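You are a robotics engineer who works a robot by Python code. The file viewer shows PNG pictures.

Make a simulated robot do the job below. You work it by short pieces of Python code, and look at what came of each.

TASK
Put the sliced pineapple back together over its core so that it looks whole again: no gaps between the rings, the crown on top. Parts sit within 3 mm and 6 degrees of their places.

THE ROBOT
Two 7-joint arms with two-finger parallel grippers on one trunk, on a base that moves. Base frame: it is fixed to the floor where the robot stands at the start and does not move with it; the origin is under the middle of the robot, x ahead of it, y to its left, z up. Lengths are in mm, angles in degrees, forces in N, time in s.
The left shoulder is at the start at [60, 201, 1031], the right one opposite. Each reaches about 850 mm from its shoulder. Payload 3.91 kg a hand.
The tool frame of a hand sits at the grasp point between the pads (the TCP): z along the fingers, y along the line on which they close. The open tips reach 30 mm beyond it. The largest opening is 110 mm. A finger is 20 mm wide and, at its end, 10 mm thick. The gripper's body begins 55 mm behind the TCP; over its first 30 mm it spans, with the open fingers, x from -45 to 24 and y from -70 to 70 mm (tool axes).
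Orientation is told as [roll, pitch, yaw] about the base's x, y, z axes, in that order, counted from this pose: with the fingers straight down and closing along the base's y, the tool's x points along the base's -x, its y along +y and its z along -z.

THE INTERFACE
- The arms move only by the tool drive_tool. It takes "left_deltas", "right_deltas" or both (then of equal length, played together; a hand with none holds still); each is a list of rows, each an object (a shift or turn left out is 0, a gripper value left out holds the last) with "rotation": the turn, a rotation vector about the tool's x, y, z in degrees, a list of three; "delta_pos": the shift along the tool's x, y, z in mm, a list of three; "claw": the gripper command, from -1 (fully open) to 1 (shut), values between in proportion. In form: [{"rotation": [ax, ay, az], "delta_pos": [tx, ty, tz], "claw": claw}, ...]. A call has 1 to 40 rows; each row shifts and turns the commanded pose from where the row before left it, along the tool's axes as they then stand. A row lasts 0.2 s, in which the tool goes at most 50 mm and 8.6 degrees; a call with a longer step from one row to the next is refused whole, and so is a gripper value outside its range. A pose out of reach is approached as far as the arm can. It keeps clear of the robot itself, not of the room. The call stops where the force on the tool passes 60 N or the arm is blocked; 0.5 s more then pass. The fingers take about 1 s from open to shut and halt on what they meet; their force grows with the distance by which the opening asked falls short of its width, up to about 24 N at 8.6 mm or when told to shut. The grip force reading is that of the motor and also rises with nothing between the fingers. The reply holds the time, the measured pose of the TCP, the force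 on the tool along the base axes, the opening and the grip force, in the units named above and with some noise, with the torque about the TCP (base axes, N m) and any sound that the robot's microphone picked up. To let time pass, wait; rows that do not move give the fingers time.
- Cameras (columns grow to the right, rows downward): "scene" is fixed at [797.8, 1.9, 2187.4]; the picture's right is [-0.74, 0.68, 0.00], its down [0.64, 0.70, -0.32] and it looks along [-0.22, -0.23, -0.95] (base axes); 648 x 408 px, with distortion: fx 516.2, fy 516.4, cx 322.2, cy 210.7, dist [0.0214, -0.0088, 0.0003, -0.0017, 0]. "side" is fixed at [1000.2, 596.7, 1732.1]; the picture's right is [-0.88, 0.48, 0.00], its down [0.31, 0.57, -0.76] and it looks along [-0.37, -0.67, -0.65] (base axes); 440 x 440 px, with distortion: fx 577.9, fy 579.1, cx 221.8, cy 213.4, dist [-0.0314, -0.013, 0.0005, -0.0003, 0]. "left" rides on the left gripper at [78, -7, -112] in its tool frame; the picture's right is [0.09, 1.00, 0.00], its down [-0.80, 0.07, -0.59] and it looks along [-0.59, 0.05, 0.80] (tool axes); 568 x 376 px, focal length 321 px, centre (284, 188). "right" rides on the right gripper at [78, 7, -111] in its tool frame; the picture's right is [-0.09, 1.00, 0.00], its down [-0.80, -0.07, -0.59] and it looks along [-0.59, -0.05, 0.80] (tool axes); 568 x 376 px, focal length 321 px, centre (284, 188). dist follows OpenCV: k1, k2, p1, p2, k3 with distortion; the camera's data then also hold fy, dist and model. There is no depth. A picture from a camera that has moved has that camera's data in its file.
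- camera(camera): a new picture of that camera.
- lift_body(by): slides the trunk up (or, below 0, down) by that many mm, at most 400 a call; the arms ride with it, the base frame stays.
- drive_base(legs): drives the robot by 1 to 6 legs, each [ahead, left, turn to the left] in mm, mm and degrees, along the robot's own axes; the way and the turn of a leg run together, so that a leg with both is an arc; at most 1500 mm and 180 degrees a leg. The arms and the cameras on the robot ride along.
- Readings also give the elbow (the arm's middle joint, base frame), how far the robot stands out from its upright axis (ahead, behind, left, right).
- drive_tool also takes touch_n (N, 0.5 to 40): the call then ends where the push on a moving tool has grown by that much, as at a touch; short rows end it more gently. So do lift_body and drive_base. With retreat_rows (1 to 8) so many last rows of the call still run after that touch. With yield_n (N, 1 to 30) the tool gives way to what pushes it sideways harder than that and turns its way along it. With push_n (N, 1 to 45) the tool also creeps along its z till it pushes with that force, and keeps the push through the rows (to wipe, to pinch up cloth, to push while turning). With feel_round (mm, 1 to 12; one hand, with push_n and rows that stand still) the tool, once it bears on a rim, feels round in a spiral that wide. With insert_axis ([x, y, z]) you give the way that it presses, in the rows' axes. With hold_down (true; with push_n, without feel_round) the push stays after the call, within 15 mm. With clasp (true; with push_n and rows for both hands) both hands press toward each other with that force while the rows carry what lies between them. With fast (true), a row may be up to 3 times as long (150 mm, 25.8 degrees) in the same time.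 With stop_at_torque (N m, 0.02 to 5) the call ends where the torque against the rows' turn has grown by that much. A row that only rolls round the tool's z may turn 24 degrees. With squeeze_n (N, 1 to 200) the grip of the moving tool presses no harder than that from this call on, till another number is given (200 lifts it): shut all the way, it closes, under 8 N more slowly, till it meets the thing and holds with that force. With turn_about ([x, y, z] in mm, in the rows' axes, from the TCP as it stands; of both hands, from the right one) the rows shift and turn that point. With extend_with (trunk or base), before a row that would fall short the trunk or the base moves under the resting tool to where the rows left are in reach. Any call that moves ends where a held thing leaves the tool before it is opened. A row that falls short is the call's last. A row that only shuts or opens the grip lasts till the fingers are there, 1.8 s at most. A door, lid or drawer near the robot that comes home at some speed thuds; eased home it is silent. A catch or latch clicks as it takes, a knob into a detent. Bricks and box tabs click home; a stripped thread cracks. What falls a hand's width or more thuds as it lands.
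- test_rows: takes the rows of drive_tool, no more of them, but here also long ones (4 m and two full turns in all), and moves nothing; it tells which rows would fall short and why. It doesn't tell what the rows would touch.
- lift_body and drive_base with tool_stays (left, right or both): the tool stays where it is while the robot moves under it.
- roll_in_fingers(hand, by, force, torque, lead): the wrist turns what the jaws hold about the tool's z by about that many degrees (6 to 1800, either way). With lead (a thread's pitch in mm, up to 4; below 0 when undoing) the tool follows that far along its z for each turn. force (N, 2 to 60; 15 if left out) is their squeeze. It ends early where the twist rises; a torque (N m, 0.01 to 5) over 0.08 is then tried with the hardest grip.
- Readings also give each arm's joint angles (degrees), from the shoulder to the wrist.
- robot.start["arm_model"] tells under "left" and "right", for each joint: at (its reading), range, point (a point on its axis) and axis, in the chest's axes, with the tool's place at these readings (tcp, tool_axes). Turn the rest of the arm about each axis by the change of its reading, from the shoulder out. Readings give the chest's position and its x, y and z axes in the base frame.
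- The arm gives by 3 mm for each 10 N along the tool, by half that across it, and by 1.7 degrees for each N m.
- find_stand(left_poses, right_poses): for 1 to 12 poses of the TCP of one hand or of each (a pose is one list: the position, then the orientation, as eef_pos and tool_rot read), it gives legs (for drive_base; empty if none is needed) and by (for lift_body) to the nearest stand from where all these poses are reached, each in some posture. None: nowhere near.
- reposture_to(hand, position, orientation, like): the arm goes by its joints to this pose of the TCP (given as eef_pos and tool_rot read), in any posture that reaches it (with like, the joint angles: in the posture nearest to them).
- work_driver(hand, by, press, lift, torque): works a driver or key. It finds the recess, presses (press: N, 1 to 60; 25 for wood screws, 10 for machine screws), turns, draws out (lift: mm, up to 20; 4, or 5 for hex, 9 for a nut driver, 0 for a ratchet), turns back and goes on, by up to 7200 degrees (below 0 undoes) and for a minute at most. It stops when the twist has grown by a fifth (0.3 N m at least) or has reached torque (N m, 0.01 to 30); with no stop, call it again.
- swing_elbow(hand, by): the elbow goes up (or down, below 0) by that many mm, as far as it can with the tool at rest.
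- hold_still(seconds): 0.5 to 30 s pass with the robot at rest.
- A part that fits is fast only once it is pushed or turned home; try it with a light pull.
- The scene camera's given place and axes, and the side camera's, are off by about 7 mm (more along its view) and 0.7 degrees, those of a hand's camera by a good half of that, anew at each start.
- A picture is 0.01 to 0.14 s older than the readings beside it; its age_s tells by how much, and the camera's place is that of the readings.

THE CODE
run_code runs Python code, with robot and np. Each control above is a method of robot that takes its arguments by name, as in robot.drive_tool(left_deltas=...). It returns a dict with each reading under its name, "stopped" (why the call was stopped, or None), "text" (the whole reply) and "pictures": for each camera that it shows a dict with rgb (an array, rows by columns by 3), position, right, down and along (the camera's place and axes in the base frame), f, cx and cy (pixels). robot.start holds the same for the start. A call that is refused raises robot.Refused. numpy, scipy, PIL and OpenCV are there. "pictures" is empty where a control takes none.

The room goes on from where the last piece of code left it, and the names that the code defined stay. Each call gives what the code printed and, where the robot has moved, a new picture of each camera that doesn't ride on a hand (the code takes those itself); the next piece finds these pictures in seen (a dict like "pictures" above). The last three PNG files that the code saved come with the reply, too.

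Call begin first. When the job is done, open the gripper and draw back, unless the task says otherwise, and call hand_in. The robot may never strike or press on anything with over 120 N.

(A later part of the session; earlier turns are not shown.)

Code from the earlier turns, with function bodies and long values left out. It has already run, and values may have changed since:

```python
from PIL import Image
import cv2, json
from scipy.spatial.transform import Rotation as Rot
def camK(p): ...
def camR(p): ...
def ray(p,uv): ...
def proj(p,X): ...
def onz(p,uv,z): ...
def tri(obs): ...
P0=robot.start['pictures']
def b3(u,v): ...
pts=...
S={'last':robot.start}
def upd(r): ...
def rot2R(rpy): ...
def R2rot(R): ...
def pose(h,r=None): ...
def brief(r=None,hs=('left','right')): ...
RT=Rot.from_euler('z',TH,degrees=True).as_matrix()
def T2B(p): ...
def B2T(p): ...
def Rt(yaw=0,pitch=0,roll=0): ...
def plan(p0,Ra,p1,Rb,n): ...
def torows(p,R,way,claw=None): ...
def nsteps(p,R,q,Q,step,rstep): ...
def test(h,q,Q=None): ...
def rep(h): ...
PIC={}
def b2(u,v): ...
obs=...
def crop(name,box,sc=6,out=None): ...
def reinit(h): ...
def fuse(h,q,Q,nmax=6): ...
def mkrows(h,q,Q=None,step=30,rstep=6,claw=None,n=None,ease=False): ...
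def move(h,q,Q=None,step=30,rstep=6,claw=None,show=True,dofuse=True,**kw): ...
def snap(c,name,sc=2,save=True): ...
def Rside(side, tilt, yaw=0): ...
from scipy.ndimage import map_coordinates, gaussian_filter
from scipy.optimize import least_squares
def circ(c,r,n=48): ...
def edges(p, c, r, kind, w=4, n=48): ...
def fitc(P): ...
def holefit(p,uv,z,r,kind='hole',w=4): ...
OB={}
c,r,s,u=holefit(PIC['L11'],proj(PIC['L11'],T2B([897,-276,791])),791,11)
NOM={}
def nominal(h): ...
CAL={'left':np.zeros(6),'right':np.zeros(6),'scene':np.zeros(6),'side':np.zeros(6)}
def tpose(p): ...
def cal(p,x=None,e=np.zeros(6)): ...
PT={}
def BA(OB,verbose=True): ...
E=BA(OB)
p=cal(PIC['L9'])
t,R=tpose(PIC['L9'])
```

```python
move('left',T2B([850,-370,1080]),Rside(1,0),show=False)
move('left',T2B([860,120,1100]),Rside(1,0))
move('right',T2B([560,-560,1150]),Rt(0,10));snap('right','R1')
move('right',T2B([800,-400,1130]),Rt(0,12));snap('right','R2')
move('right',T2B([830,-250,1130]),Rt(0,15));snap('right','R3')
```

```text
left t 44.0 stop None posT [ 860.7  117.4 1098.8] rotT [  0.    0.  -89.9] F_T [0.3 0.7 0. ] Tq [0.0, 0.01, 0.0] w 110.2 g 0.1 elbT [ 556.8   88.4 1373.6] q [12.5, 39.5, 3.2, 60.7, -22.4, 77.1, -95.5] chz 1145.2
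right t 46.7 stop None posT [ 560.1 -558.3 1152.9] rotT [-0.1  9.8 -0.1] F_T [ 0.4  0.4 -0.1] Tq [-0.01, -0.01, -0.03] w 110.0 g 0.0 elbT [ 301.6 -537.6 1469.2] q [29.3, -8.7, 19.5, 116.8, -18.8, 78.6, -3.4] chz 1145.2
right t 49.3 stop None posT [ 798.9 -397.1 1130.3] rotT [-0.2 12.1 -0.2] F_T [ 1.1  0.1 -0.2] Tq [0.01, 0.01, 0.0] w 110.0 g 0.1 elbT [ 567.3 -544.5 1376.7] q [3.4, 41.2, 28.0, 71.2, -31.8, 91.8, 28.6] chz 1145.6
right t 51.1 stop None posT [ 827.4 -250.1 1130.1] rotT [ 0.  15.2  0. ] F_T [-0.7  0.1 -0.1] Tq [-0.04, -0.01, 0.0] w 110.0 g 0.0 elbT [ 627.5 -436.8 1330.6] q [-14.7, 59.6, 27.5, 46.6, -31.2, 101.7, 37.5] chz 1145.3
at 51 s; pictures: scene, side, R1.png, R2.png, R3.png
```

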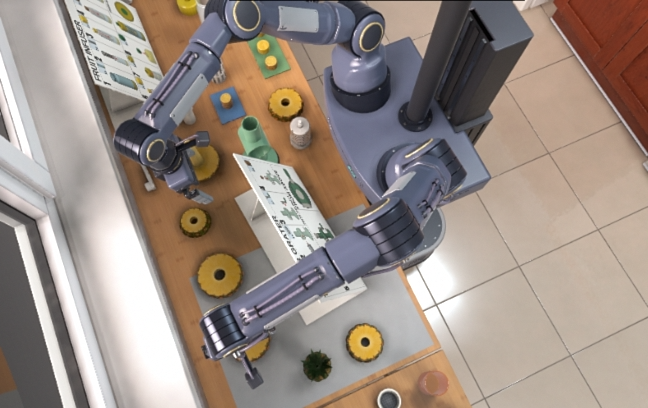

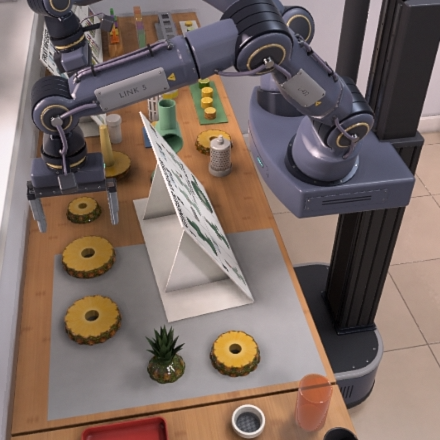

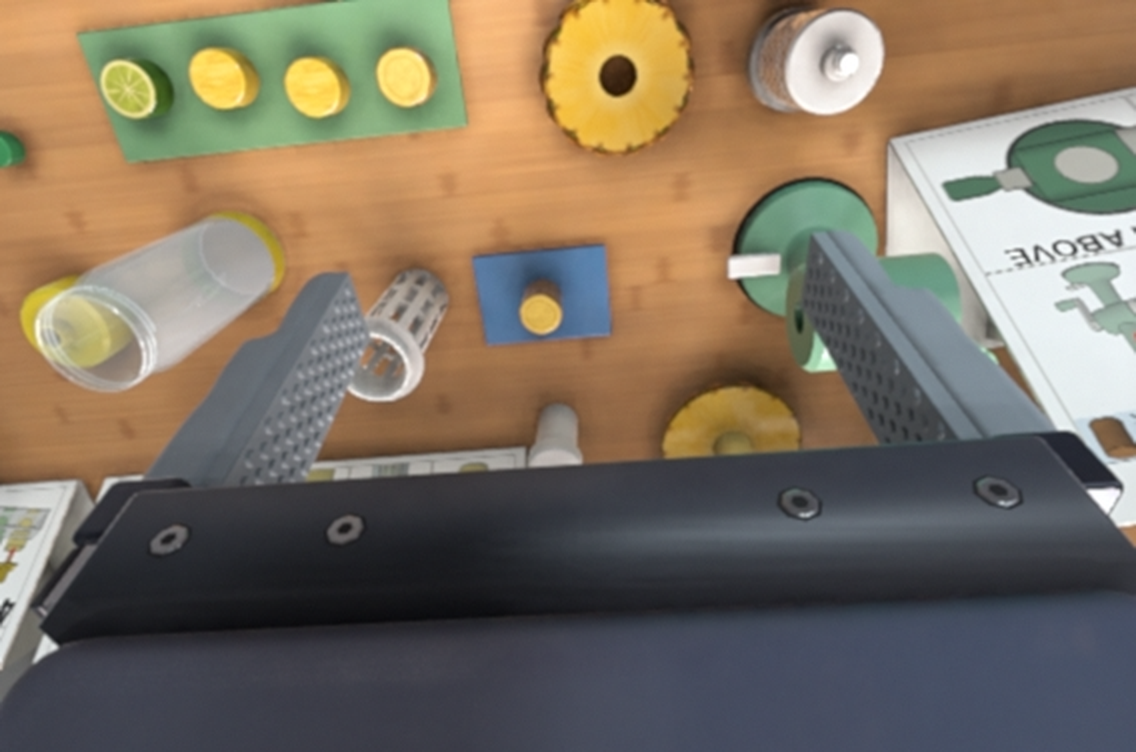

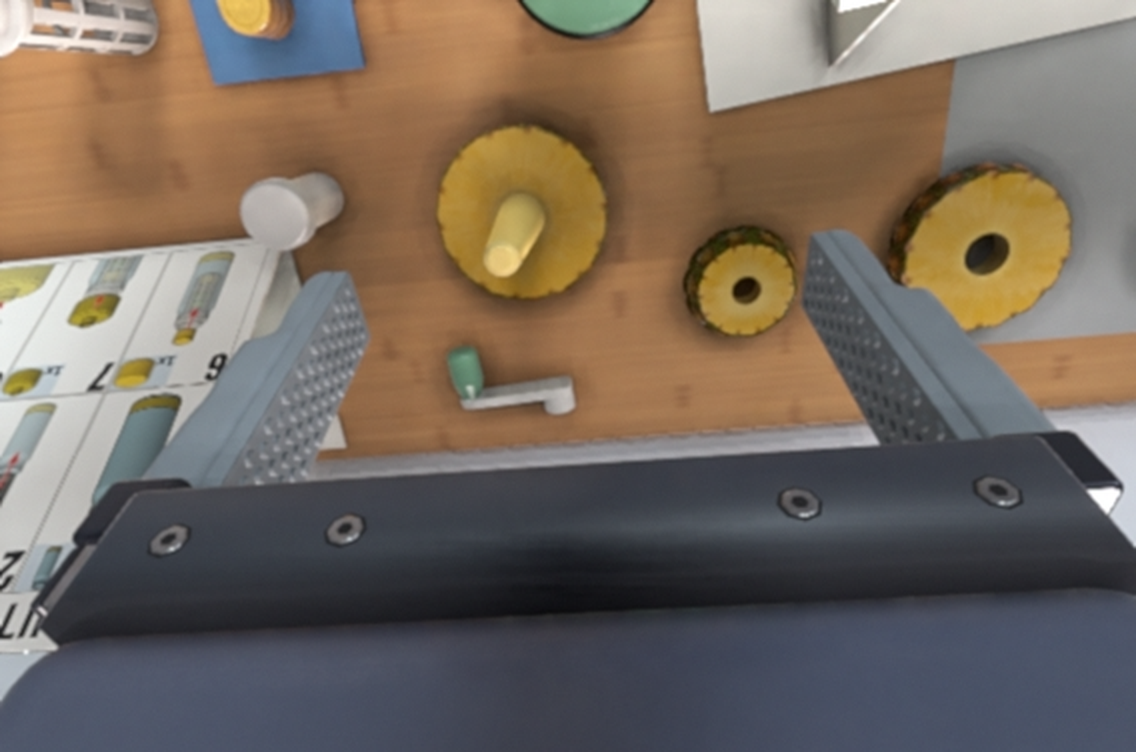

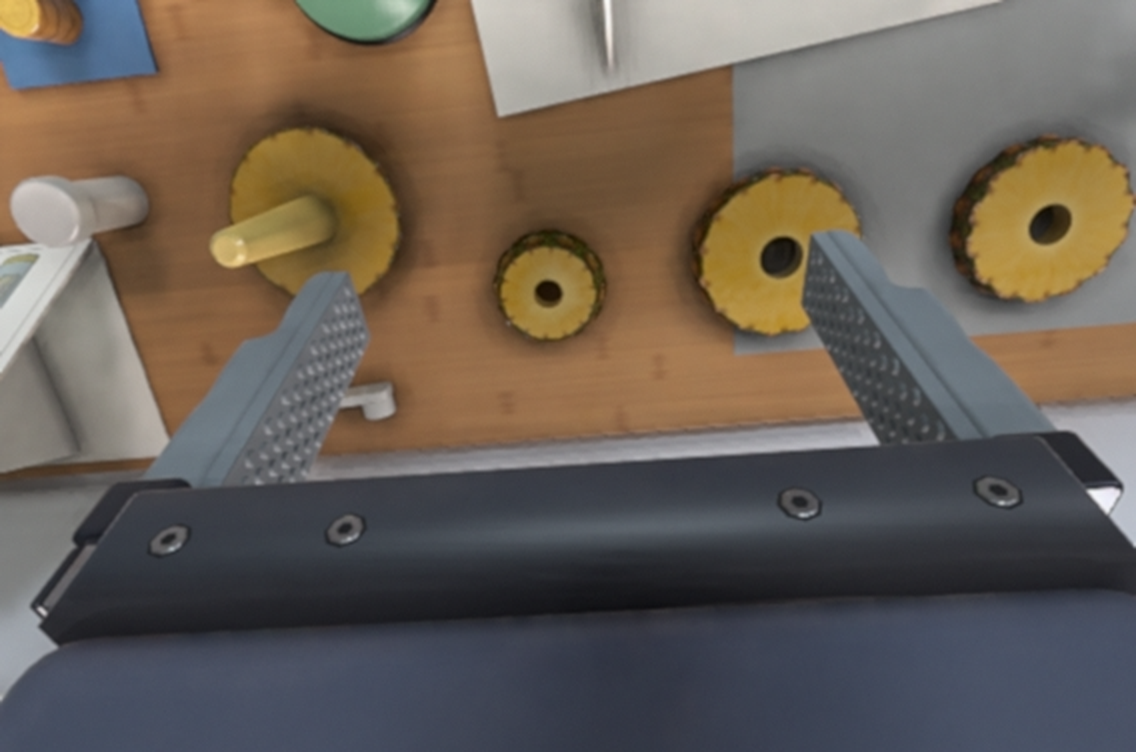

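```python
move('right',T2B([840,-420,1130]),Rside(-1,0),show=False)
move('right',T2B([835,-520,1030]),Rside(-1,0));snap('right','R4')
move('right',T2B([880,-350,1030]),Rside(-1,0),show=False)
move('right',T2B([890,-340,950]),Rside(-1,0));snap('right','R5')
move('right',T2B([888,-185,940]),Rside(-1,0));snap('right','R6')
```

```text
right t 56.8 stop None posT [ 836.2 -520.9 1030.7] rotT [ 0.   0.2 89.9] F_T [-0.6  0.1  0.3] Tq [-0.02, 0.01, -0.02] w 110.0 g 0.1 elbT [ 556.2 -638.3 1323. ] q [29.2, 45.8, 41.9, 79.6, -51.7, 73.4, -66.3] chz 1144.4
right t 59.7 stop None posT [ 889.4 -338.5  951.6] rotT [ 0.1 -0.2 89.9] F_T [ 0.6 -0.4  0.5] Tq [0.01, 0.0, 0.0] w 110.0 g 0.0 elbT [ 659.  -524.7 1258.1] q [6.1, 66.9, 35.4, 64.0, -56.1, 71.2, -51.4] chz 1144.2
right t 61.8 stop None posT [ 888.4 -185.4  940.6] rotT [ 0.1 -0.1 89.8] F_T [ 0.6  0.5 -1.3] Tq [0.0, 0.02, 0.02] w 110.0 g 0.1 elbT [ 673.7 -402.8 1219.5] q [-11.8, 80.2, 36.0, 45.8, -56.2, 76.5, -44.4] chz 1142.1
at 62 s; pictures: scene, side, R4.png, R5.png, R6.png
```

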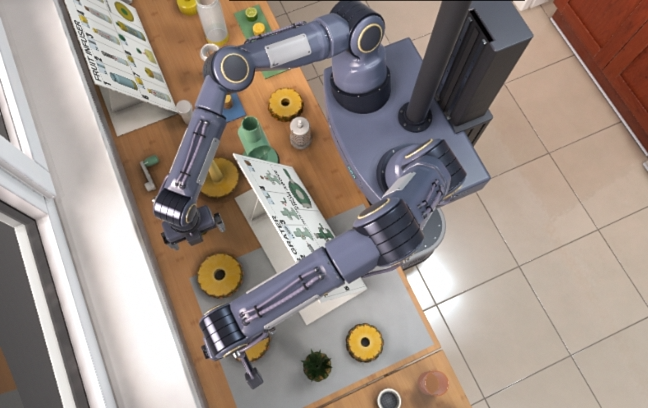

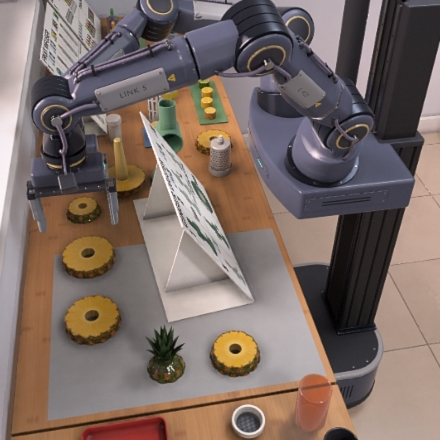

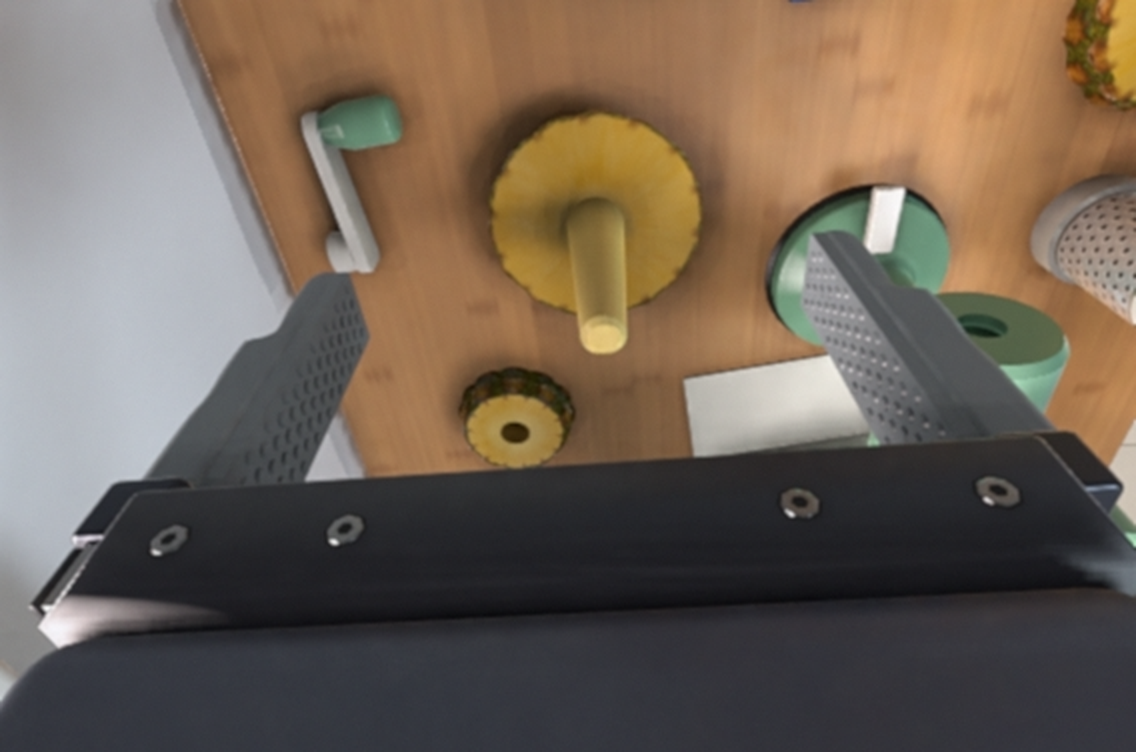

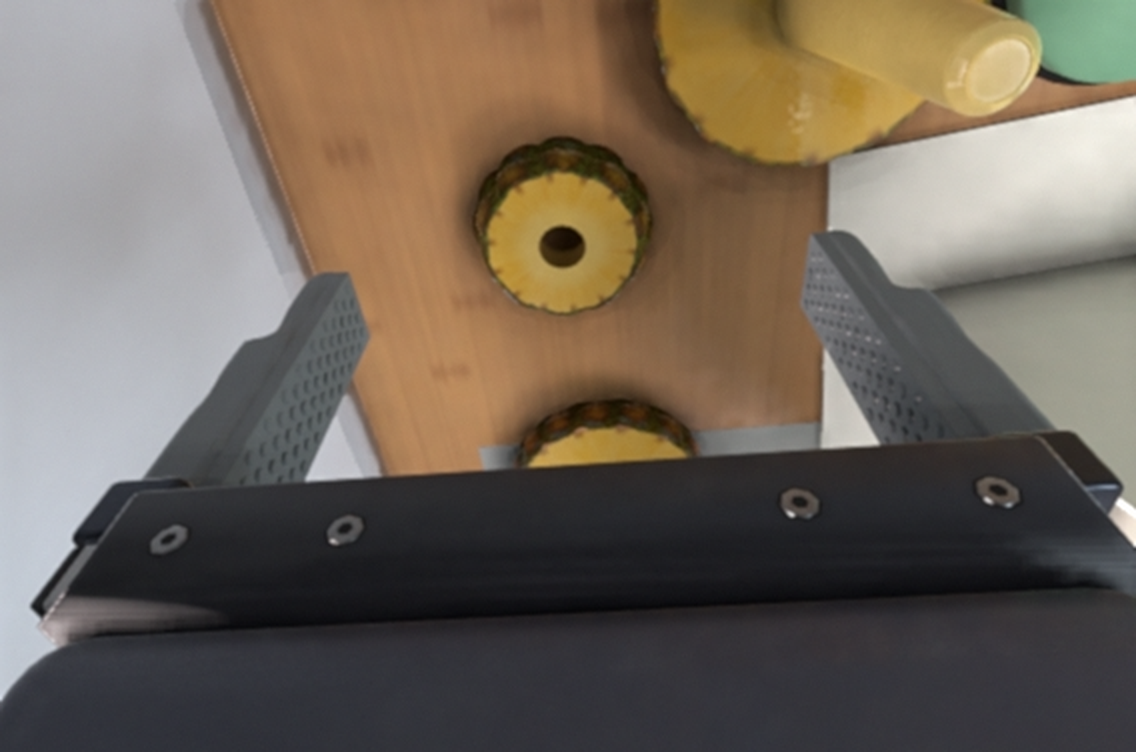

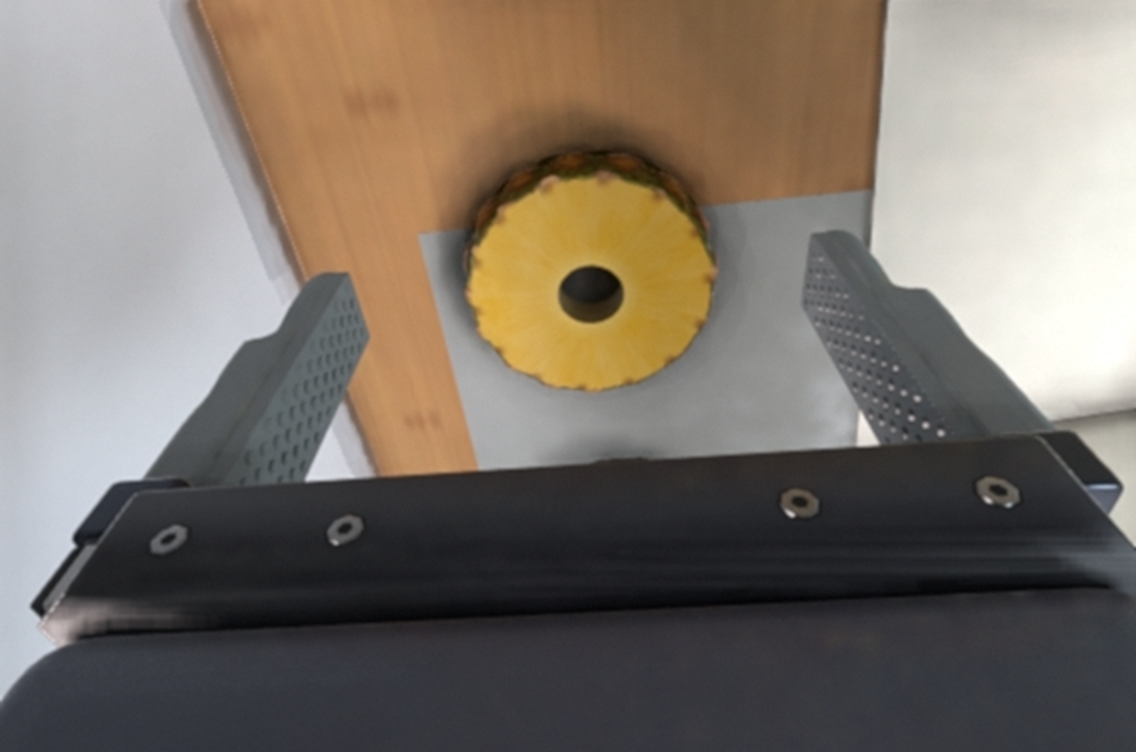

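```python
print(S['last']['text'])
nominal('right')
new={'D':{'R1':(618,75)},'E':{'R2':(746,290),'R3':(548,292),'R4':(515,432),'R5':(562,246)},'A':{'R2':(987,253),'R3':(781,257),'R6':(591,294)},'B':{'R3':(1050,224)}}
for k,o in new.items():
    for n,uv in o.items():
        c,r,s,u=holefit(PIC[n],b2(*uv),787,{'A':15.8,'B':14.6,'E':11,'D':13.4}[k]);print(k,n,B2T(c),round(2*r,1),round(s,2),u-b2(*uv))
        if k!='D':OB[(k,n)]=u
for k,o in {'core':{'R2':(501,260),'R3':(228,249)},'mat':{'R3':(734,354),'R5':(480,447),'R6':(418,234)},'signb':{'R2':(711,112),'R3':(499,117),'R4':(684,379)}}.items():
    for n,uv in o.items(): OB[(k,n)]=np.array(b2(*uv))
E=BA(OB)
print('core in R4 predicted',proj(cal(PIC['R4']),PT['core'])*2+.5,'seen (603,336)')
print('core in R5 at same z',B2T(onz(cal(PIC['R5']),b2(999,68),PT['core'][2])))
for c in('scene','side'):
    PIC[c+'0']=dict(P0[c],hand=c);PIC[c+'1']=dict(seen[c],hand=c)
a=Image.fromarray(np.hstack([P0['scene']['rgb'][80:260,120:330],seen['scene']['rgb'][80:260,120:330]]));a.resize((a.width*4,a.height*4),Image.BICUBIC).save('cmp1.png')
a=Image.fromarray(np.hstack([P0['side']['rgb'][70:250,30:240],seen['side']['rgb'][70:250,30:240]]));a.resize((a.width*4,a.height*4),Image.BICUBIC).save('cmp2.png')
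```

```text
time_s: 61.8
left_eef_pos: [853.4, -165.2, 1099.3]
left_tool_rot: [0.0, 0.0, -108.7]
left_wrist_force: [-0.1, 0.2, -0.5]
left_wrist_torque: [-0.01, -0.01, -0.04]
left_gripper_width: 110.2
left_gripper_force: 0.0
left_joint angles: [12.4, 38.9, 3.3, 60.9, -22.3, 77.4, -95.5]
left_elbow: [551.0, -96.5, 1374.4]
right_eef_pos: [781.3, -461.8, 940.6]
right_tool_rot: [0.1, -0.1, 71.0]
right_wrist_force: [0.7, 0.3, -1.3]
right_wrist_torque: [0.0, 0.02, 0.02]
right_gripper_width: 110.0
right_gripper_force: 0.1
right_joint angles: [-11.8, 80.2, 36.0, 45.8, -56.2, 76.5, -44.4]
right_elbow: [508.0, -598.4, 1219.5]
right joints allow a turn about the tool's z of: [230.0, -130.0]
trunk travel left (down, up): [-589.0, 1.0]
robot x, y, heading: [193.5, -324.7, -18.7]
stands out: [672.0, 287.0, 468.0, 287.0]
chest position: [193.7, -325.7, 1142.1]
chest axes: [[0.947, -0.3213, -0.0028], [0.3213, 0.947, -0.0008], [0.0029, -0.0001, 1.0]]
[[78.7, 7.8, -109.8], [79.1, 6.8, -111.2], [77.9, 8.1, -111.0], [78.1, 7.7, -109.9], [78.1, 6.3, -111.8], [78.0, 6.3, -110.5]]
D R1 [ 517.2 -526.1  787. ] 25.4 0.13 [-0.2  0.3]
E R2 [ 896.4 -279.5  787. ] 20.7 0.19 [-0.   0.3]
E R3 [ 896.2 -278.   787. ] 20.9 0.21 [-0.2  0.8]
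E R4 [ 894.9 -293.1  787. ] 20.4 0.25 [-0.1  0.3]
E R5 [ 897.5 -287.8  787. ] 21.2 0.1 [-0.   0.5]
A R2 [ 882.9 -106.7  787. ] 30.4 0.21 [-0.3  0.6]
A R3 [ 882.8 -105.6  787. ] 30.4 0.19 [-0.1  0.2]
A R6 [ 884.8 -114.7  787. ] 30.4 0.12 [-0.3  0.5]
B R3 [874.5  82.5 787. ] 28.4 0.2 [-0.1  0.1]
cost 36.84864818654885 nobs 100
A [ 887.6 -109.4  783.1] sd [0.5 0.5 2.3]
B [879.1  79.6 783.7] sd [0.7 0.7 2.3]
E [ 901.2 -283.7  783.4] sd [0.6 0.5 2.3]
core [ 831.1 -446.3  911.3] sd [0.7 0.9 2.7]
mat [ 969.3 -138.1  760.9] sd [0.6 0.6 2.4]
signb [ 773.3 -307.6  764.8] sd [0.7 0.7 2.5]
left [-7.6, 2.18, 5.16, 0.05, 0.22, -0.01] [1.13, 1.0, 2.28, 0.16, 0.13, 0.12]
right [-1.59, -1.58, -2.95, -0.09, -0.38, 0.03] [1.29, 1.23, 2.41, 0.19, 0.16, 0.13]
core in R4 predicted [601.1 335.7] seen (603,336)
core in R5 at same z [ 793.8 -377.9  911.3]
at 62 s; pictures: cmp1.png, cmp2.png
```

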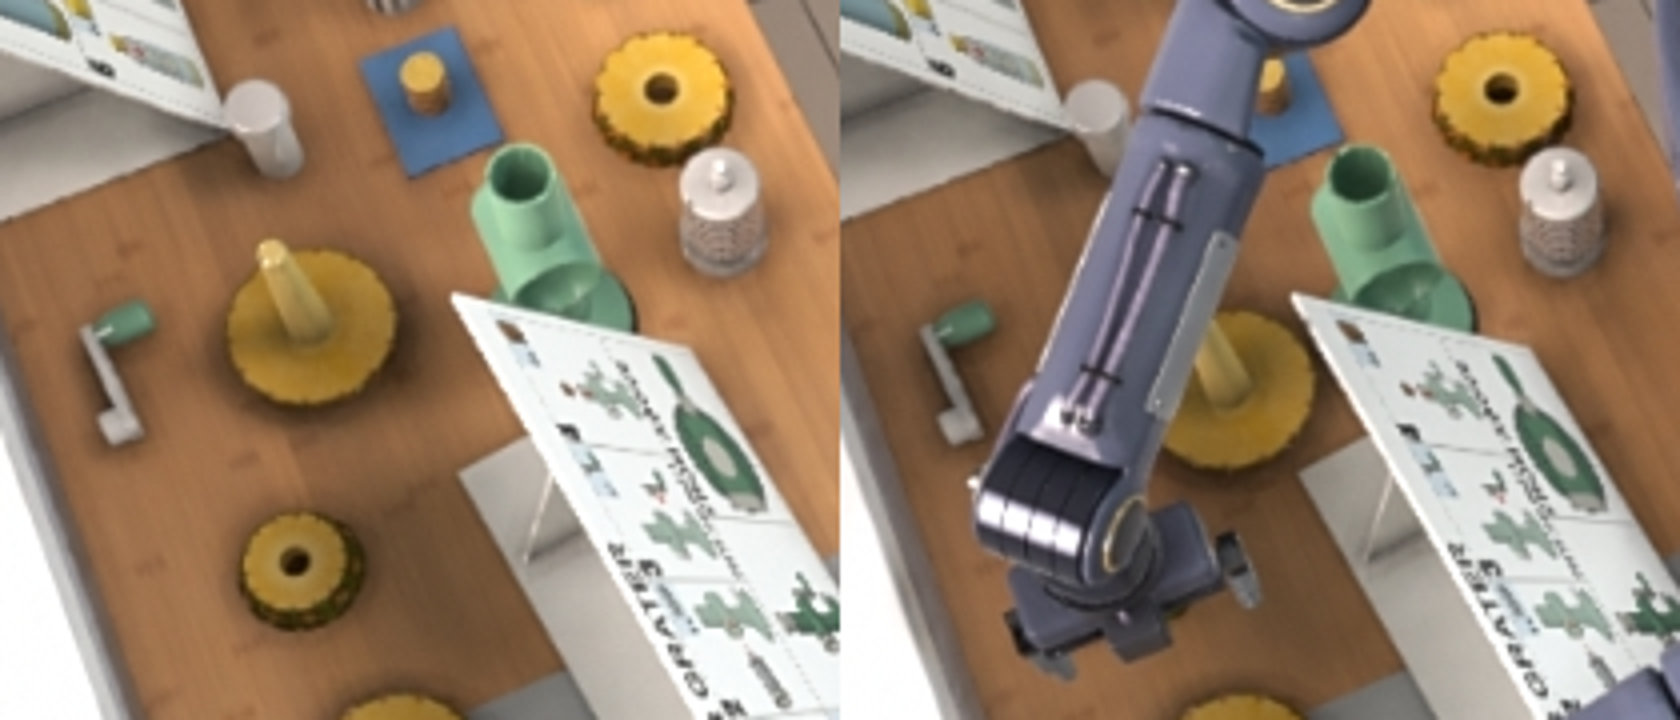

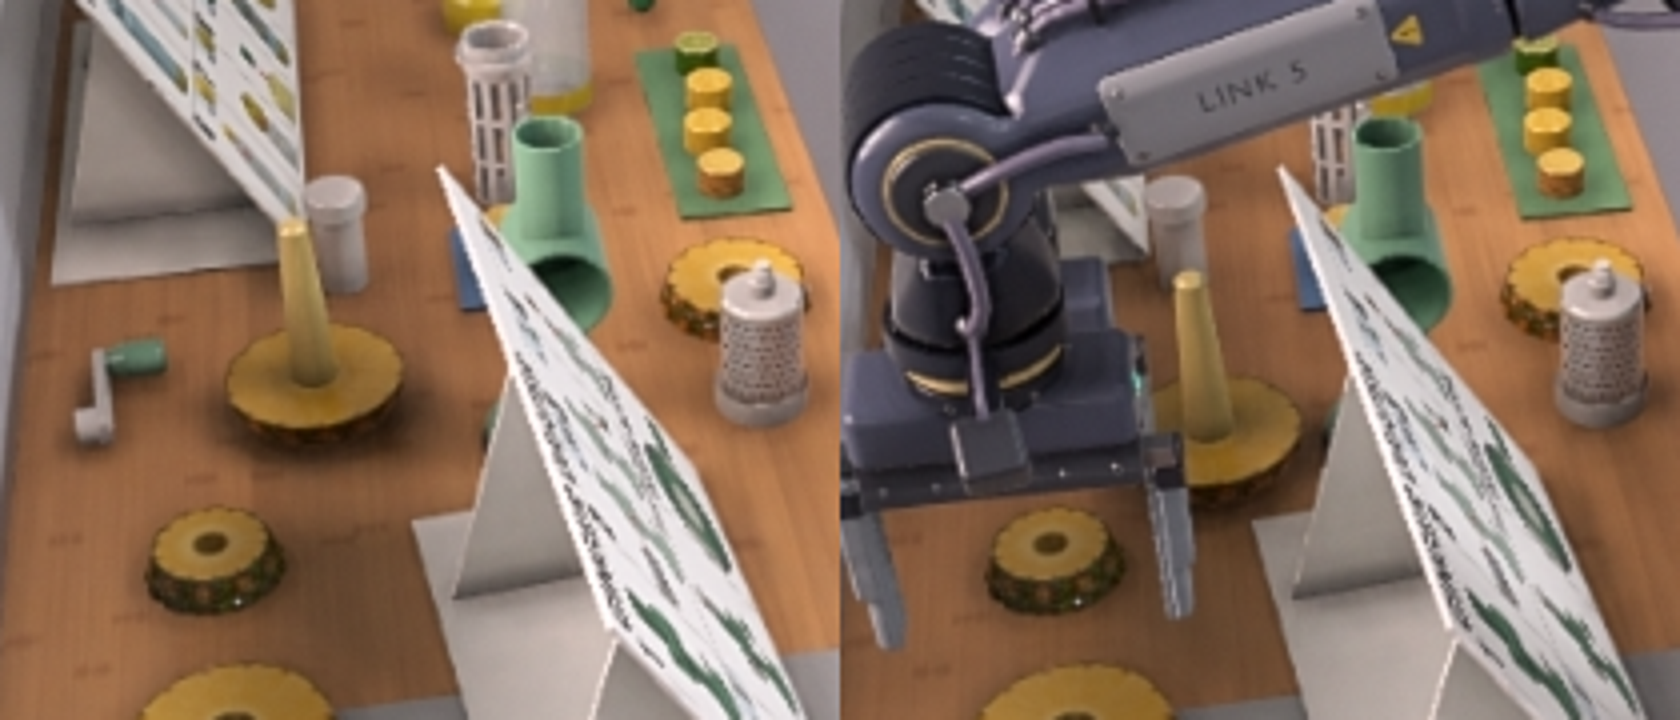

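```python
for k in ['A','B','E']:
    for n,i in(('scene0',0),('side0',1)):
        c,r,s,u=holefit(PIC[n],b3(*pts[k][i]),796,{'A':15.8,'B':14.6,'E':11}[k],w=6);print(k,n,round(2*r,1),u-b3(*pts[k][i]));OB[(k,n)]=u
for k,kk in [('core','coretop'),('mat','matc2'),('signb','signback2'),('signTL','signTL'),('signTR','signTR'),('signBR','signBR'),('signback','signback'),('matc','matc'),('green','greentop'),('drum','drumtop'),('white','whitetop'),('sign2','sign2'),('C','C'),('D','D')]:
    for n,i in(('scene0',0),('side0',1)): OB[(k,n)]=np.array(b3(*pts[kk][i]))
OB[('D','R1')]=holefit(PIC['R1'],b2(618,75),787,12.7)[3]
OB[('signTL','L5')]=np.array(b2(782,88));OB[('signback','L4')]=np.array(b2(754,51));OB[('signback','L9')]=np.array(b2(230,180));OB[('signback','L3')]=np.array(b2(1007,77))
OB[('white','L5')]=np.array(b2(189,165));OB[('white','R2')]=np.array(b2(276,213));OB[('white','L6')]=np.array(b2(483,446))
OB[('drum','R1')]=np.array(b2(846,62))
def BA(OB,verbose=True):
    ks=sorted({k for k,n in OB});ns=sorted({n for k,n in OB});hs=sorted({PIC[n]['hand'] for n in ns})
    X0=[PT[k] if k in PT else tri([(PIC[n],uv) for (kk,n),uv in OB.items() if kk==k])[0] for k in ks]
    x0=np.r_[np.ravel(X0),np.ravel([CAL[h] for h in hs]),np.zeros(6*len(ns))]
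    def un(x):
        a=3*len(ks);b=a+6*len(hs)
        return dict(zip(ks,x[:a].reshape(-1,3))),dict(zip(hs,x[a:b].reshape(-1,6))),dict(zip(ns,x[b:].reshape(-1,6)))
    def f(x):
        X,C,E=un(x);cams={n:cal(PIC[n],C[PIC[n]['hand']],E[n]) for n in ns}
        r=[(proj(cams[n],X[k])-uv)/(0.3 if k in list('ABCDE') else 0.5 if k in('core','mat') else 1.0) for (k,n),uv in OB.items()]
        r+=[C[h]/(np.r_[[4]*3,[.4]*3] if h in NOM else np.r_[[7]*3,[.7]*3]) for h in hs]
        r+=[E[n]/np.r_[[1.]*3,[.12]*3] for n in ns]
        return np.concatenate(r)
    s=least_squares(f,x0,x_scale='jac');X,C,E=un(s.x);PT.update(X);CAL.update(C)
    cov=np.linalg.inv(s.jac.T@s.jac);sd=un(np.sqrt(np.diag(cov)))
    if verbose:
        print('cost',s.cost*2,'nobs',2*len(OB))
        for k in ks: print(k,B2T(X[k]),'sd',sd[0][k])
        for h in hs: print(h,np.round(C[h],2).tolist(),np.round(sd[1][h],2).tolist())
        for i,key in enumerate(OB):
            if np.abs(s.fun[2*i:2*i+2]).max()>2: print('res',key,s.fun[2*i:2*i+2])
    return E
E=BA(OB)
print('newcore',B2T(tri([(cal(PIC['R5']),b2(999,68)),(cal(PIC['side1']),(30+(1188-840+.5)/4-.5,70+(279+.5)/4-.5))])[0]))
```

```text
A scene0 30.4 [-0.   0.1]
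A side0 31.3 [0.2 0.1]
B scene0 28.1 [ 0.  -0.1]
B side0 29.0 [0.1 0.1]
E scene0 20.6 [-0.3 -0.1]
E side0 21.3 [-0.4  0.1]
cost 58.88875593885833 nobs 186
A [ 887.7 -109.6  783.6] sd [0.5 0.5 2.2]
B [879.4  79.7 783.5] sd [0.7 0.7 2.2]
C [599.3 212.  784.1] sd [1.4 1.4 3.2]
D [ 521.3 -530.9  789.6] sd [1.2 1.3 3.1]
E [ 901.3 -283.9  784. ] sd [0.6 0.5 2.3]
core [ 830.9 -446.4  911.9] sd [0.7 0.8 2.5]
drum [ 522.4 -406.7  873. ] sd [1.4 1.5 3.4]
green [ 663.1 -392.   997.7] sd [2.8 4.6 5.5]
mat [ 969.3 -138.3  761.6] sd [0.6 0.6 2.3]
matc [ 435.8 -142.8  762.5] sd [3.6 3.9 6.8]
sign2 [ 986.9 -637.3 1021.8] sd [2.3 6.4 6. ]
signBR [533.2  85.3 769.5] sd [2.8 3.1 6.2]
signTL [ 732.8 -312.3 1026.1] sd [1.  1.  2.9]
signTR [ 681.1  103.3 1020.2] sd [2.1 2.7 4.6]
signb [ 773.3 -307.9  765.4] sd [0.8 0.8 2.6]
signback [722.5 108.7 764.7] sd [1.1 1.  2.7]
white [ 806.8 -599.9  842.3] sd [1.2 2.5 4.4]
left [-7.14, 2.81, 4.46, 0.01, 0.11, -0.01] [1.07, 0.99, 2.16, 0.15, 0.13, 0.12]
right [-0.8, -1.61, -2.88, -0.23, -0.37, 0.01] [1.29, 1.25, 2.3, 0.19, 0.16, 0.13]
scene [0.9, 1.91, -8.08, 0.05, 0.36, -0.4] [5.12, 5.37, 3.86, 0.21, 0.21, 0.13]
side [-3.79, 1.81, 4.07, -0.53, 0.15, -0.45] [4.11, 3.56, 4.71, 0.18, 0.17, 0.19]
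res ('mat', 'scene0') [-2.5  0.9]
newcore [ 795.7 -378.3  912.1]
at 62 s; pictures: none, as the robot has not moved
```

```python
Qc=Rside(-1,15,45)
move('right',T2B([880,-300,1050]),Rside(-1,8,20),show=False)
cg=T2B([795,-378,892])
move('right',cg-Qc[:,2]*100,Qc,claw=-0.2);snap('right','R7')
print(B2T(onz(cal(PIC['R7']),proj(cal(PIC['R7']),T2B([795,-378,912])),912)),proj(cal(PIC['R7']),T2B([795,-378,912]))*2+.5)
```

```text
right t 65.5 stop None posT [ 813.2 -394.4  987.4] rotT [ -0.1 -15.  135.2] F_T [-0.5 -0.6 -0.5] Tq [0.01, 0.03, -0.01] w 66.3 g 0.0 elbT [ 612.6 -629.1 1260.1] q [25.2, 60.0, 51.6, 78.4, -50.7, 78.4, -99.7] chz 1144.6
[ 795. -378.  912.] [580.2 220.1]
at 66 s; pictures: scene, side, R7.png
```

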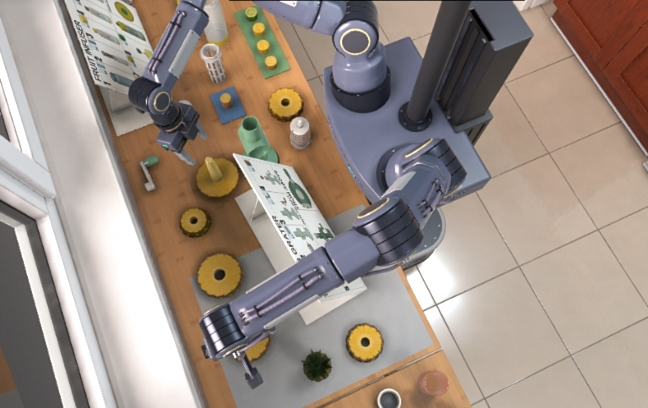

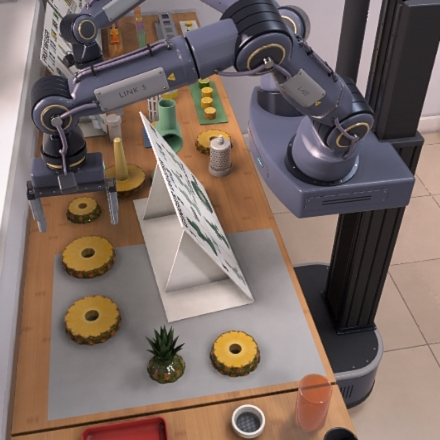

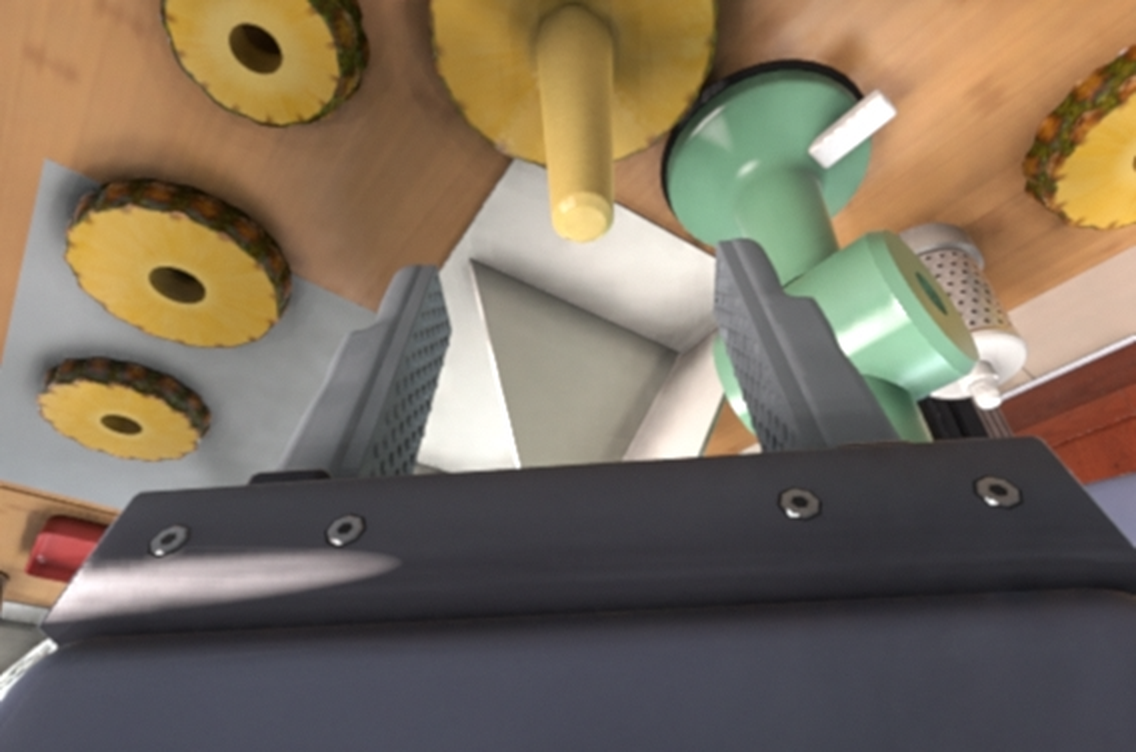

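```python
def grip(h,claw,n=1,**kw):
    hs=[h] if isinstance(h,str) else h
    r=upd(robot.drive_tool(**{x+'_deltas':[{'claw':float(claw)}]+[{}]*(n-1) for x in hs},**kw))
    for x in hs: rep(x)
    return r
def still(h,s=0.6):
    r=upd(robot.hold_still(seconds=s))
    for x in ([h] if isinstance(h,str) else h): rep(x)
move('right',cg,Qc,step=10,touch_n=6)
still('right')
grip('right',1,3,squeeze_n=20)
still('right')
move('right',cg+[0,0,10],Qc,step=2,touch_n=10)
still('right');snap('right','R8')
```

```text
right t 69.9 stop None posT [ 794.9 -378.4  891.6] rotT [  0.  -15.  135.1] F_T [-0.2  0.3  0.7] Tq [-0.02, -0.04, 0.0] w 66.3 g 0.0 elbT [ 627.  -617.4 1212. ] q [26.1, 68.3, 45.9, 83.1, -57.6, 67.2, -96.0] chz 1145.2
right t 70.5 stop None posT [ 794.8 -378.6  891.9] rotT [  0.  -15.  135.1] F_T [ 0.4  0.3 -0.4] Tq [-0.04, 0.02, -0.02] w 66.3 g 0.0 elbT [ 627.  -617.4 1212. ] q [26.1, 68.3, 45.9, 83.1, -57.6, 67.2, -95.9] chz 1145.2
right t 72.6 stop None posT [ 794.8 -378.7  891.9] rotT [  0.2 -15.  135.1] F_T [ 0.3 -1.1  2.7] Tq [-0.08, 0.16, -0.01] w 23.2 g 16.5 elbT [ 630.  -619.9 1215.3] q [26.0, 68.3, 45.8, 82.9, -57.4, 67.4, -96.0] chz 1145.2
right t 73.2 stop None posT [ 794.8 -378.7  891.9] rotT [  0.2 -15.  135.1] F_T [ 0.8 -2.1  2.5] Tq [-0.1, 0.13, 0.03] w 23.1 g 16.1 elbT [ 627.5 -618.3 1215.9] q [26.0, 68.3, 45.8, 82.9, -57.4, 67.4, -96.0] chz 1145.2
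right t 74.8 stop None posT [ 794.8 -378.7  902.8] rotT [ -0.2 -15.1 135.1] F_T [-0.1  0.2 -2.8] Tq [-0.02, 0.01, 0.01] w 23.1 g 16.1 elbT [ 626.2 -620.6 1220.7] q [26.0, 67.3, 46.4, 83.1, -56.6, 67.9, -96.2] chz 1145.1
right t 75.4 stop None posT [ 794.5 -378.9  902.8] rotT [ -0.1 -15.1 135.1] F_T [-0.2 -1.  -3.9] Tq [0.01, 0.0, -0.01] w 23.1 g 16.3 elbT [ 626.6 -620.4 1221.8] q [26.0, 67.2, 46.4, 83.2, -56.6, 67.9, -96.2] chz 1145.1
at 75 s; pictures: scene, side, R8.png
```

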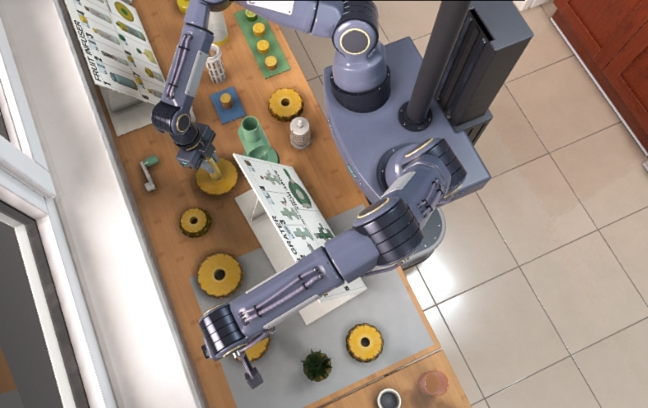

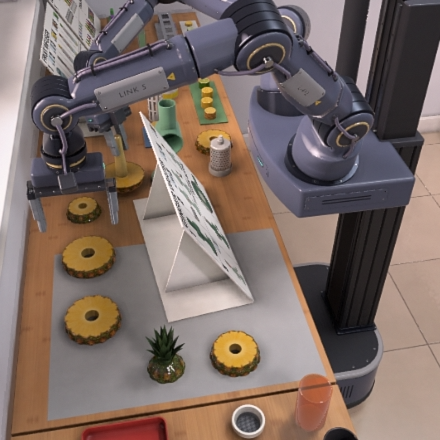

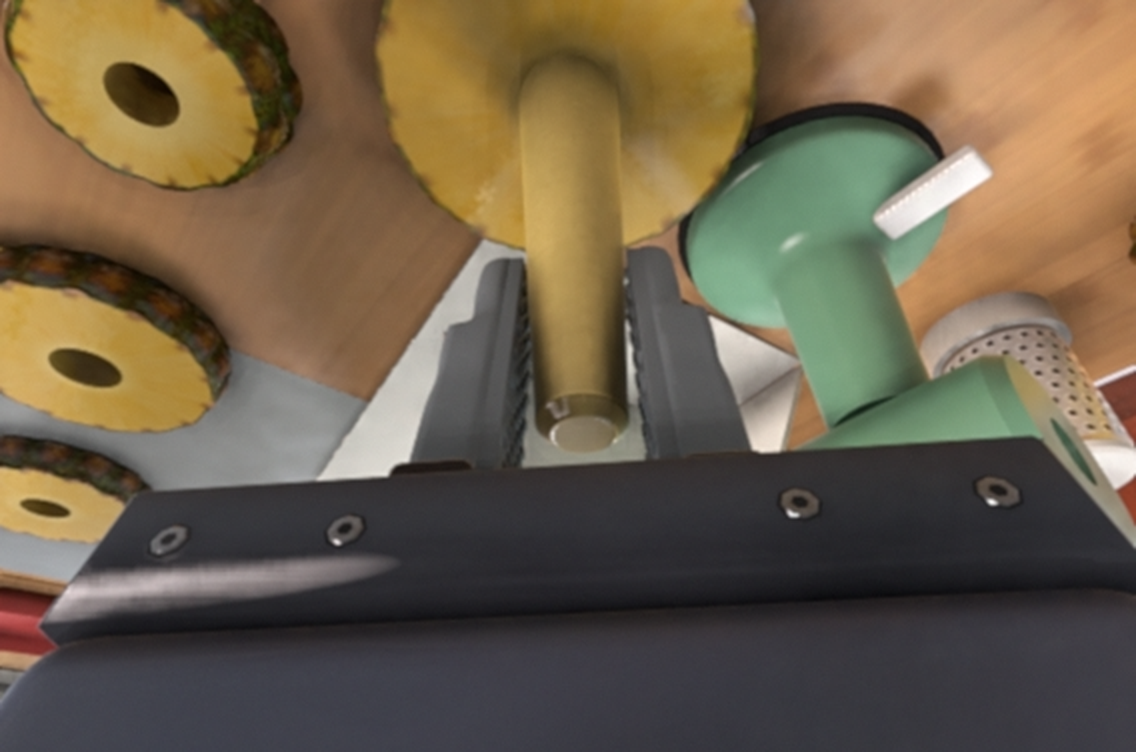

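```python
move('right',T2B([835,-402,902]),Qc,step=5)
move('right',T2B([835,-402,891]),Qc,step=1.5)
still('right')
grip('right',-0.2,3)
move('right',T2B([835,-402,891])-Qc[:,2]*100,Qc,step=15);snap('right','R9')
print(proj(cal(PIC['R9']),T2B([835,-402,912]))*2+.5)
```

```text
right t 77.9 stop None posT [ 834.6 -402.5  902.6] rotT [ -0.1 -15.1 135.1] F_T [ 1.1  0.7 -2.8] Tq [0.01, 0.0, 0.02] w 23.1 g 16.1 elbT [ 633.4 -614.5 1206.9] q [25.0, 69.8, 46.1, 72.2, -55.3, 72.6, -103.8] chz 1145.1
right t 79.6 stop None posT [ 836.9 -403.8  892.5] rotT [ -0.1 -15.1 135.1] F_T [0.9 0.7 0.8] Tq [-0.02, 0.13, 0.0] w 23.1 g 16.6 elbT [ 633.4 -612.8 1204.4] q [25.2, 70.7, 45.5, 71.8, -55.7, 71.8, -104.2] chz 1145.2
right t 80.2 stop None posT [ 836.9 -403.8  892.5] rotT [ -0.1 -15.1 135.1] F_T [1.4 1.2 2.7] Tq [0.01, 0.05, -0.03] w 23.1 g 16.7 elbT [ 633.4 -612.8 1204.4] q [25.2, 70.8, 45.5, 71.7, -55.6, 71.8, -104.3] chz 1145.2
right t 82.0 stop None posT [ 836.7 -404.1  892.1] rotT [  0.1 -15.2 135. ] F_T [-0.4 -0.   0. ] Tq [0.01, 0.0, -0.01] w 65.8 g 0.1 elbT [ 635.5 -612.9 1204.2] q [25.0, 70.9, 45.4, 71.5, -55.5, 72.1, -104.3] chz 1145.2
right t 83.8 stop None posT [ 854.8 -419.7  985.5] rotT [  0.  -15.2 135. ] F_T [ 0.  -0.1 -0.9] Tq [-0.03, 0.03, -0.03] w 65.8 g 0.1 elbT [ 624.9 -610.2 1250. ] q [22.6, 63.1, 48.4, 66.0, -49.4, 82.7, -107.9] chz 1145.1
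[580.8 225.7]
at 84 s; pictures: scene, side, R9.png
```

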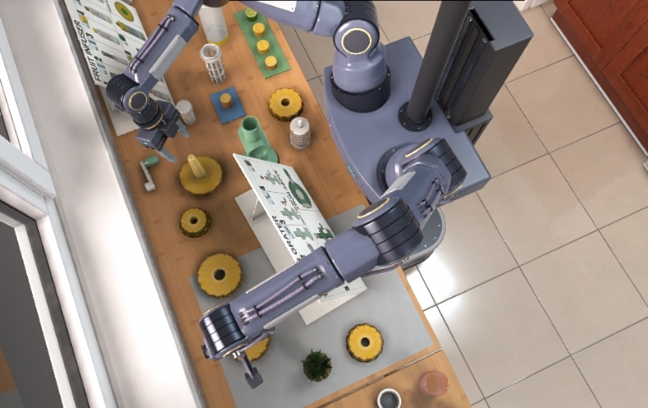

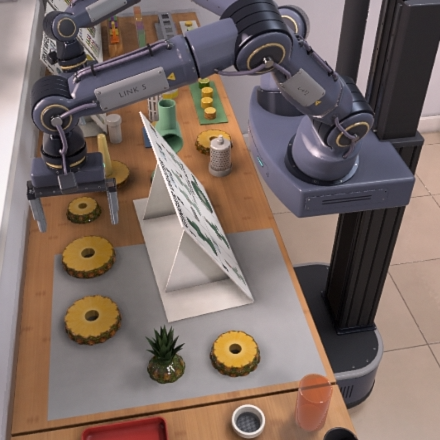

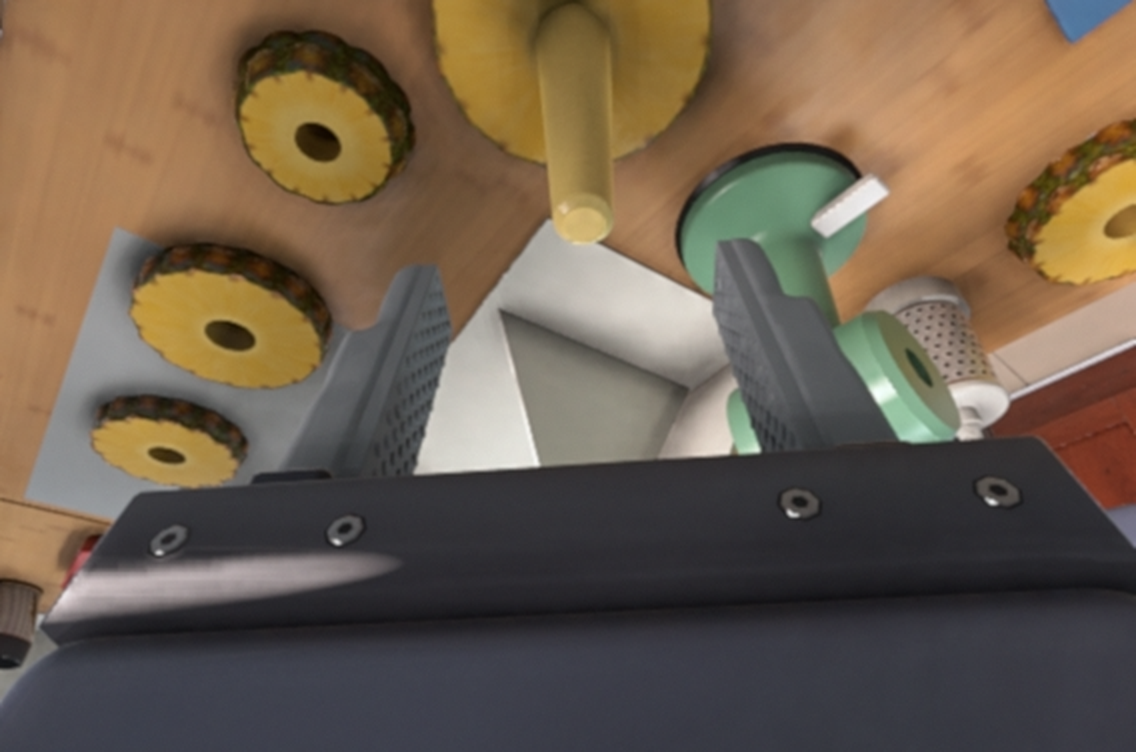

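```python
def rect(n,c,z=None,half=68,sc=4):
    p=cal(PIC[n]);c=np.array(c,float)
    if z is not None:c[2]=z
    g=np.arange(-half*sc,half*sc)/sc
    V,U=np.meshgrid(-g,-g)  # up=+u, left=+v (as seen from robot)
    X=c+(np.c_[U.ravel(),V.ravel(),0*U.ravel()]@RT.T)
    uv=proj(p,X).astype(np.float32).reshape(len(g),len(g),2)
    return cv2.remap(p['rgb'],uv[...,0],uv[...,1],cv2.INTER_CUBIC)
def rimfit(n,c,r,w=5):
    p=cal(PIC[n]);z=c[2]
    for _ in range(3):
        E=edges(p,c,r,'rim',w,96);c,r,s=fitc(onz(p,E,z))
    return c,r,s
for k,ns,r0 in[('A',['L10','L4','R6'],59),('B',['L9','L4'],55),('E',['L11','R5'],35),('D',['R1'],50)]:
    for n in ns:
        c,r,s=rimfit(n,PT[k],r0);h=holefit(cal(PIC[n]),proj(cal(PIC[n]),PT[k]),PT[k][2],{'A':15.6,'B':14.4,'E':10.8,'D':13}[k]);print(k,n,B2T(c),'D',round(2*r,1),round(s,2),'hole',B2T(h[0]),round(2*h[1],1))
for z in(790,795,800):
    for n in['L5','L6','L12','R2','R4']:
        c,r,s=rimfit(n,T2B([831,-446.4,z]),59);print('base',z,n,B2T(c),round(2*r,1),round(s,2))
ims=[rect('L12',T2B([831,-446.4,796])),rect('L10',PT['A']),rect('L9',PT['B']),rect('R1',PT['D']),rect('L11',PT['E'])]
PIC['left0']=dict(P0['left'],hand='left',pose=pose('left',robot.start))
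ims.insert(4,rect('left0',PT['C']))
Image.fromarray(np.vstack([np.hstack(ims[:3]),np.hstack(ims[3:])])).save('faces.png')
```

```text
A L10 [ 887.9 -108.7  783.6] D 115.3 0.57 hole [ 887.7 -108.8  783.6] 31.9
A L4 [ 888.1 -109.2  783.6] D 115.8 0.49 hole [ 888.1 -109.4  783.6] 31.8
A R6 [ 887.8 -109.5  783.6] D 115.1 0.49 hole [ 887.5 -109.6  783.6] 31.2
B L9 [879.8  78.7 783.5] D 109.3 0.82 hole [879.8  79.1 783.5] 29.6
B L4 [880.1  80.2 783.5] D 109.2 0.69 hole [880.1  80.2 783.5] 29.3
E L11 [ 901.3 -285.   784. ] D 70.8 0.34 hole [ 901.2 -285.   784. ] 22.3
E R5 [ 900.9 -284.7  784. ] D 70.6 0.33 hole [ 900.7 -284.6  784. ] 21.6
D R1 [ 519.7 -531.7  789.6] D 97.8 1.04 hole [ 520.3 -531.5  789.6] 25.4
base 790 L5 [ 831.3 -447.5  790. ] 121.7 0.29
Traceback (most recent call last):
  File "code20", line 20, in <module>
    c,r,s=rimfit(n,T2B([831,-446.4,z]),59);print('base',z,n,B2T(c),round(2*r,1),round(s,2))
          ~~~~~~^^^^^^^^^^^^^^^^^^^^^^^^^^
  File "code20", line 13, in rimfit
    E=edges(p,c,r,'rim',w,96);c,r,s=fitc(onz(p,E,z))
                                    ~~~~^^^^^^^^^^^^
  File "code11", line 27, in fitc
    s=np.linalg.lstsq(A[m],(P[m,:2]**2).sum(1),rcond=None)[0];r=np.sqrt(s[2]+s[0]**2+s[1]**2)
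      ~~~~~~~~~~~~~~~^^^^^^^^^^^^^^^^^^^^^^^^^^^^^^^^^^^^^
numpy.linalg.LinAlgError: SVD did not converge in Linear Least Squares
at 84 s; pictures: none, as the robot has not moved
```

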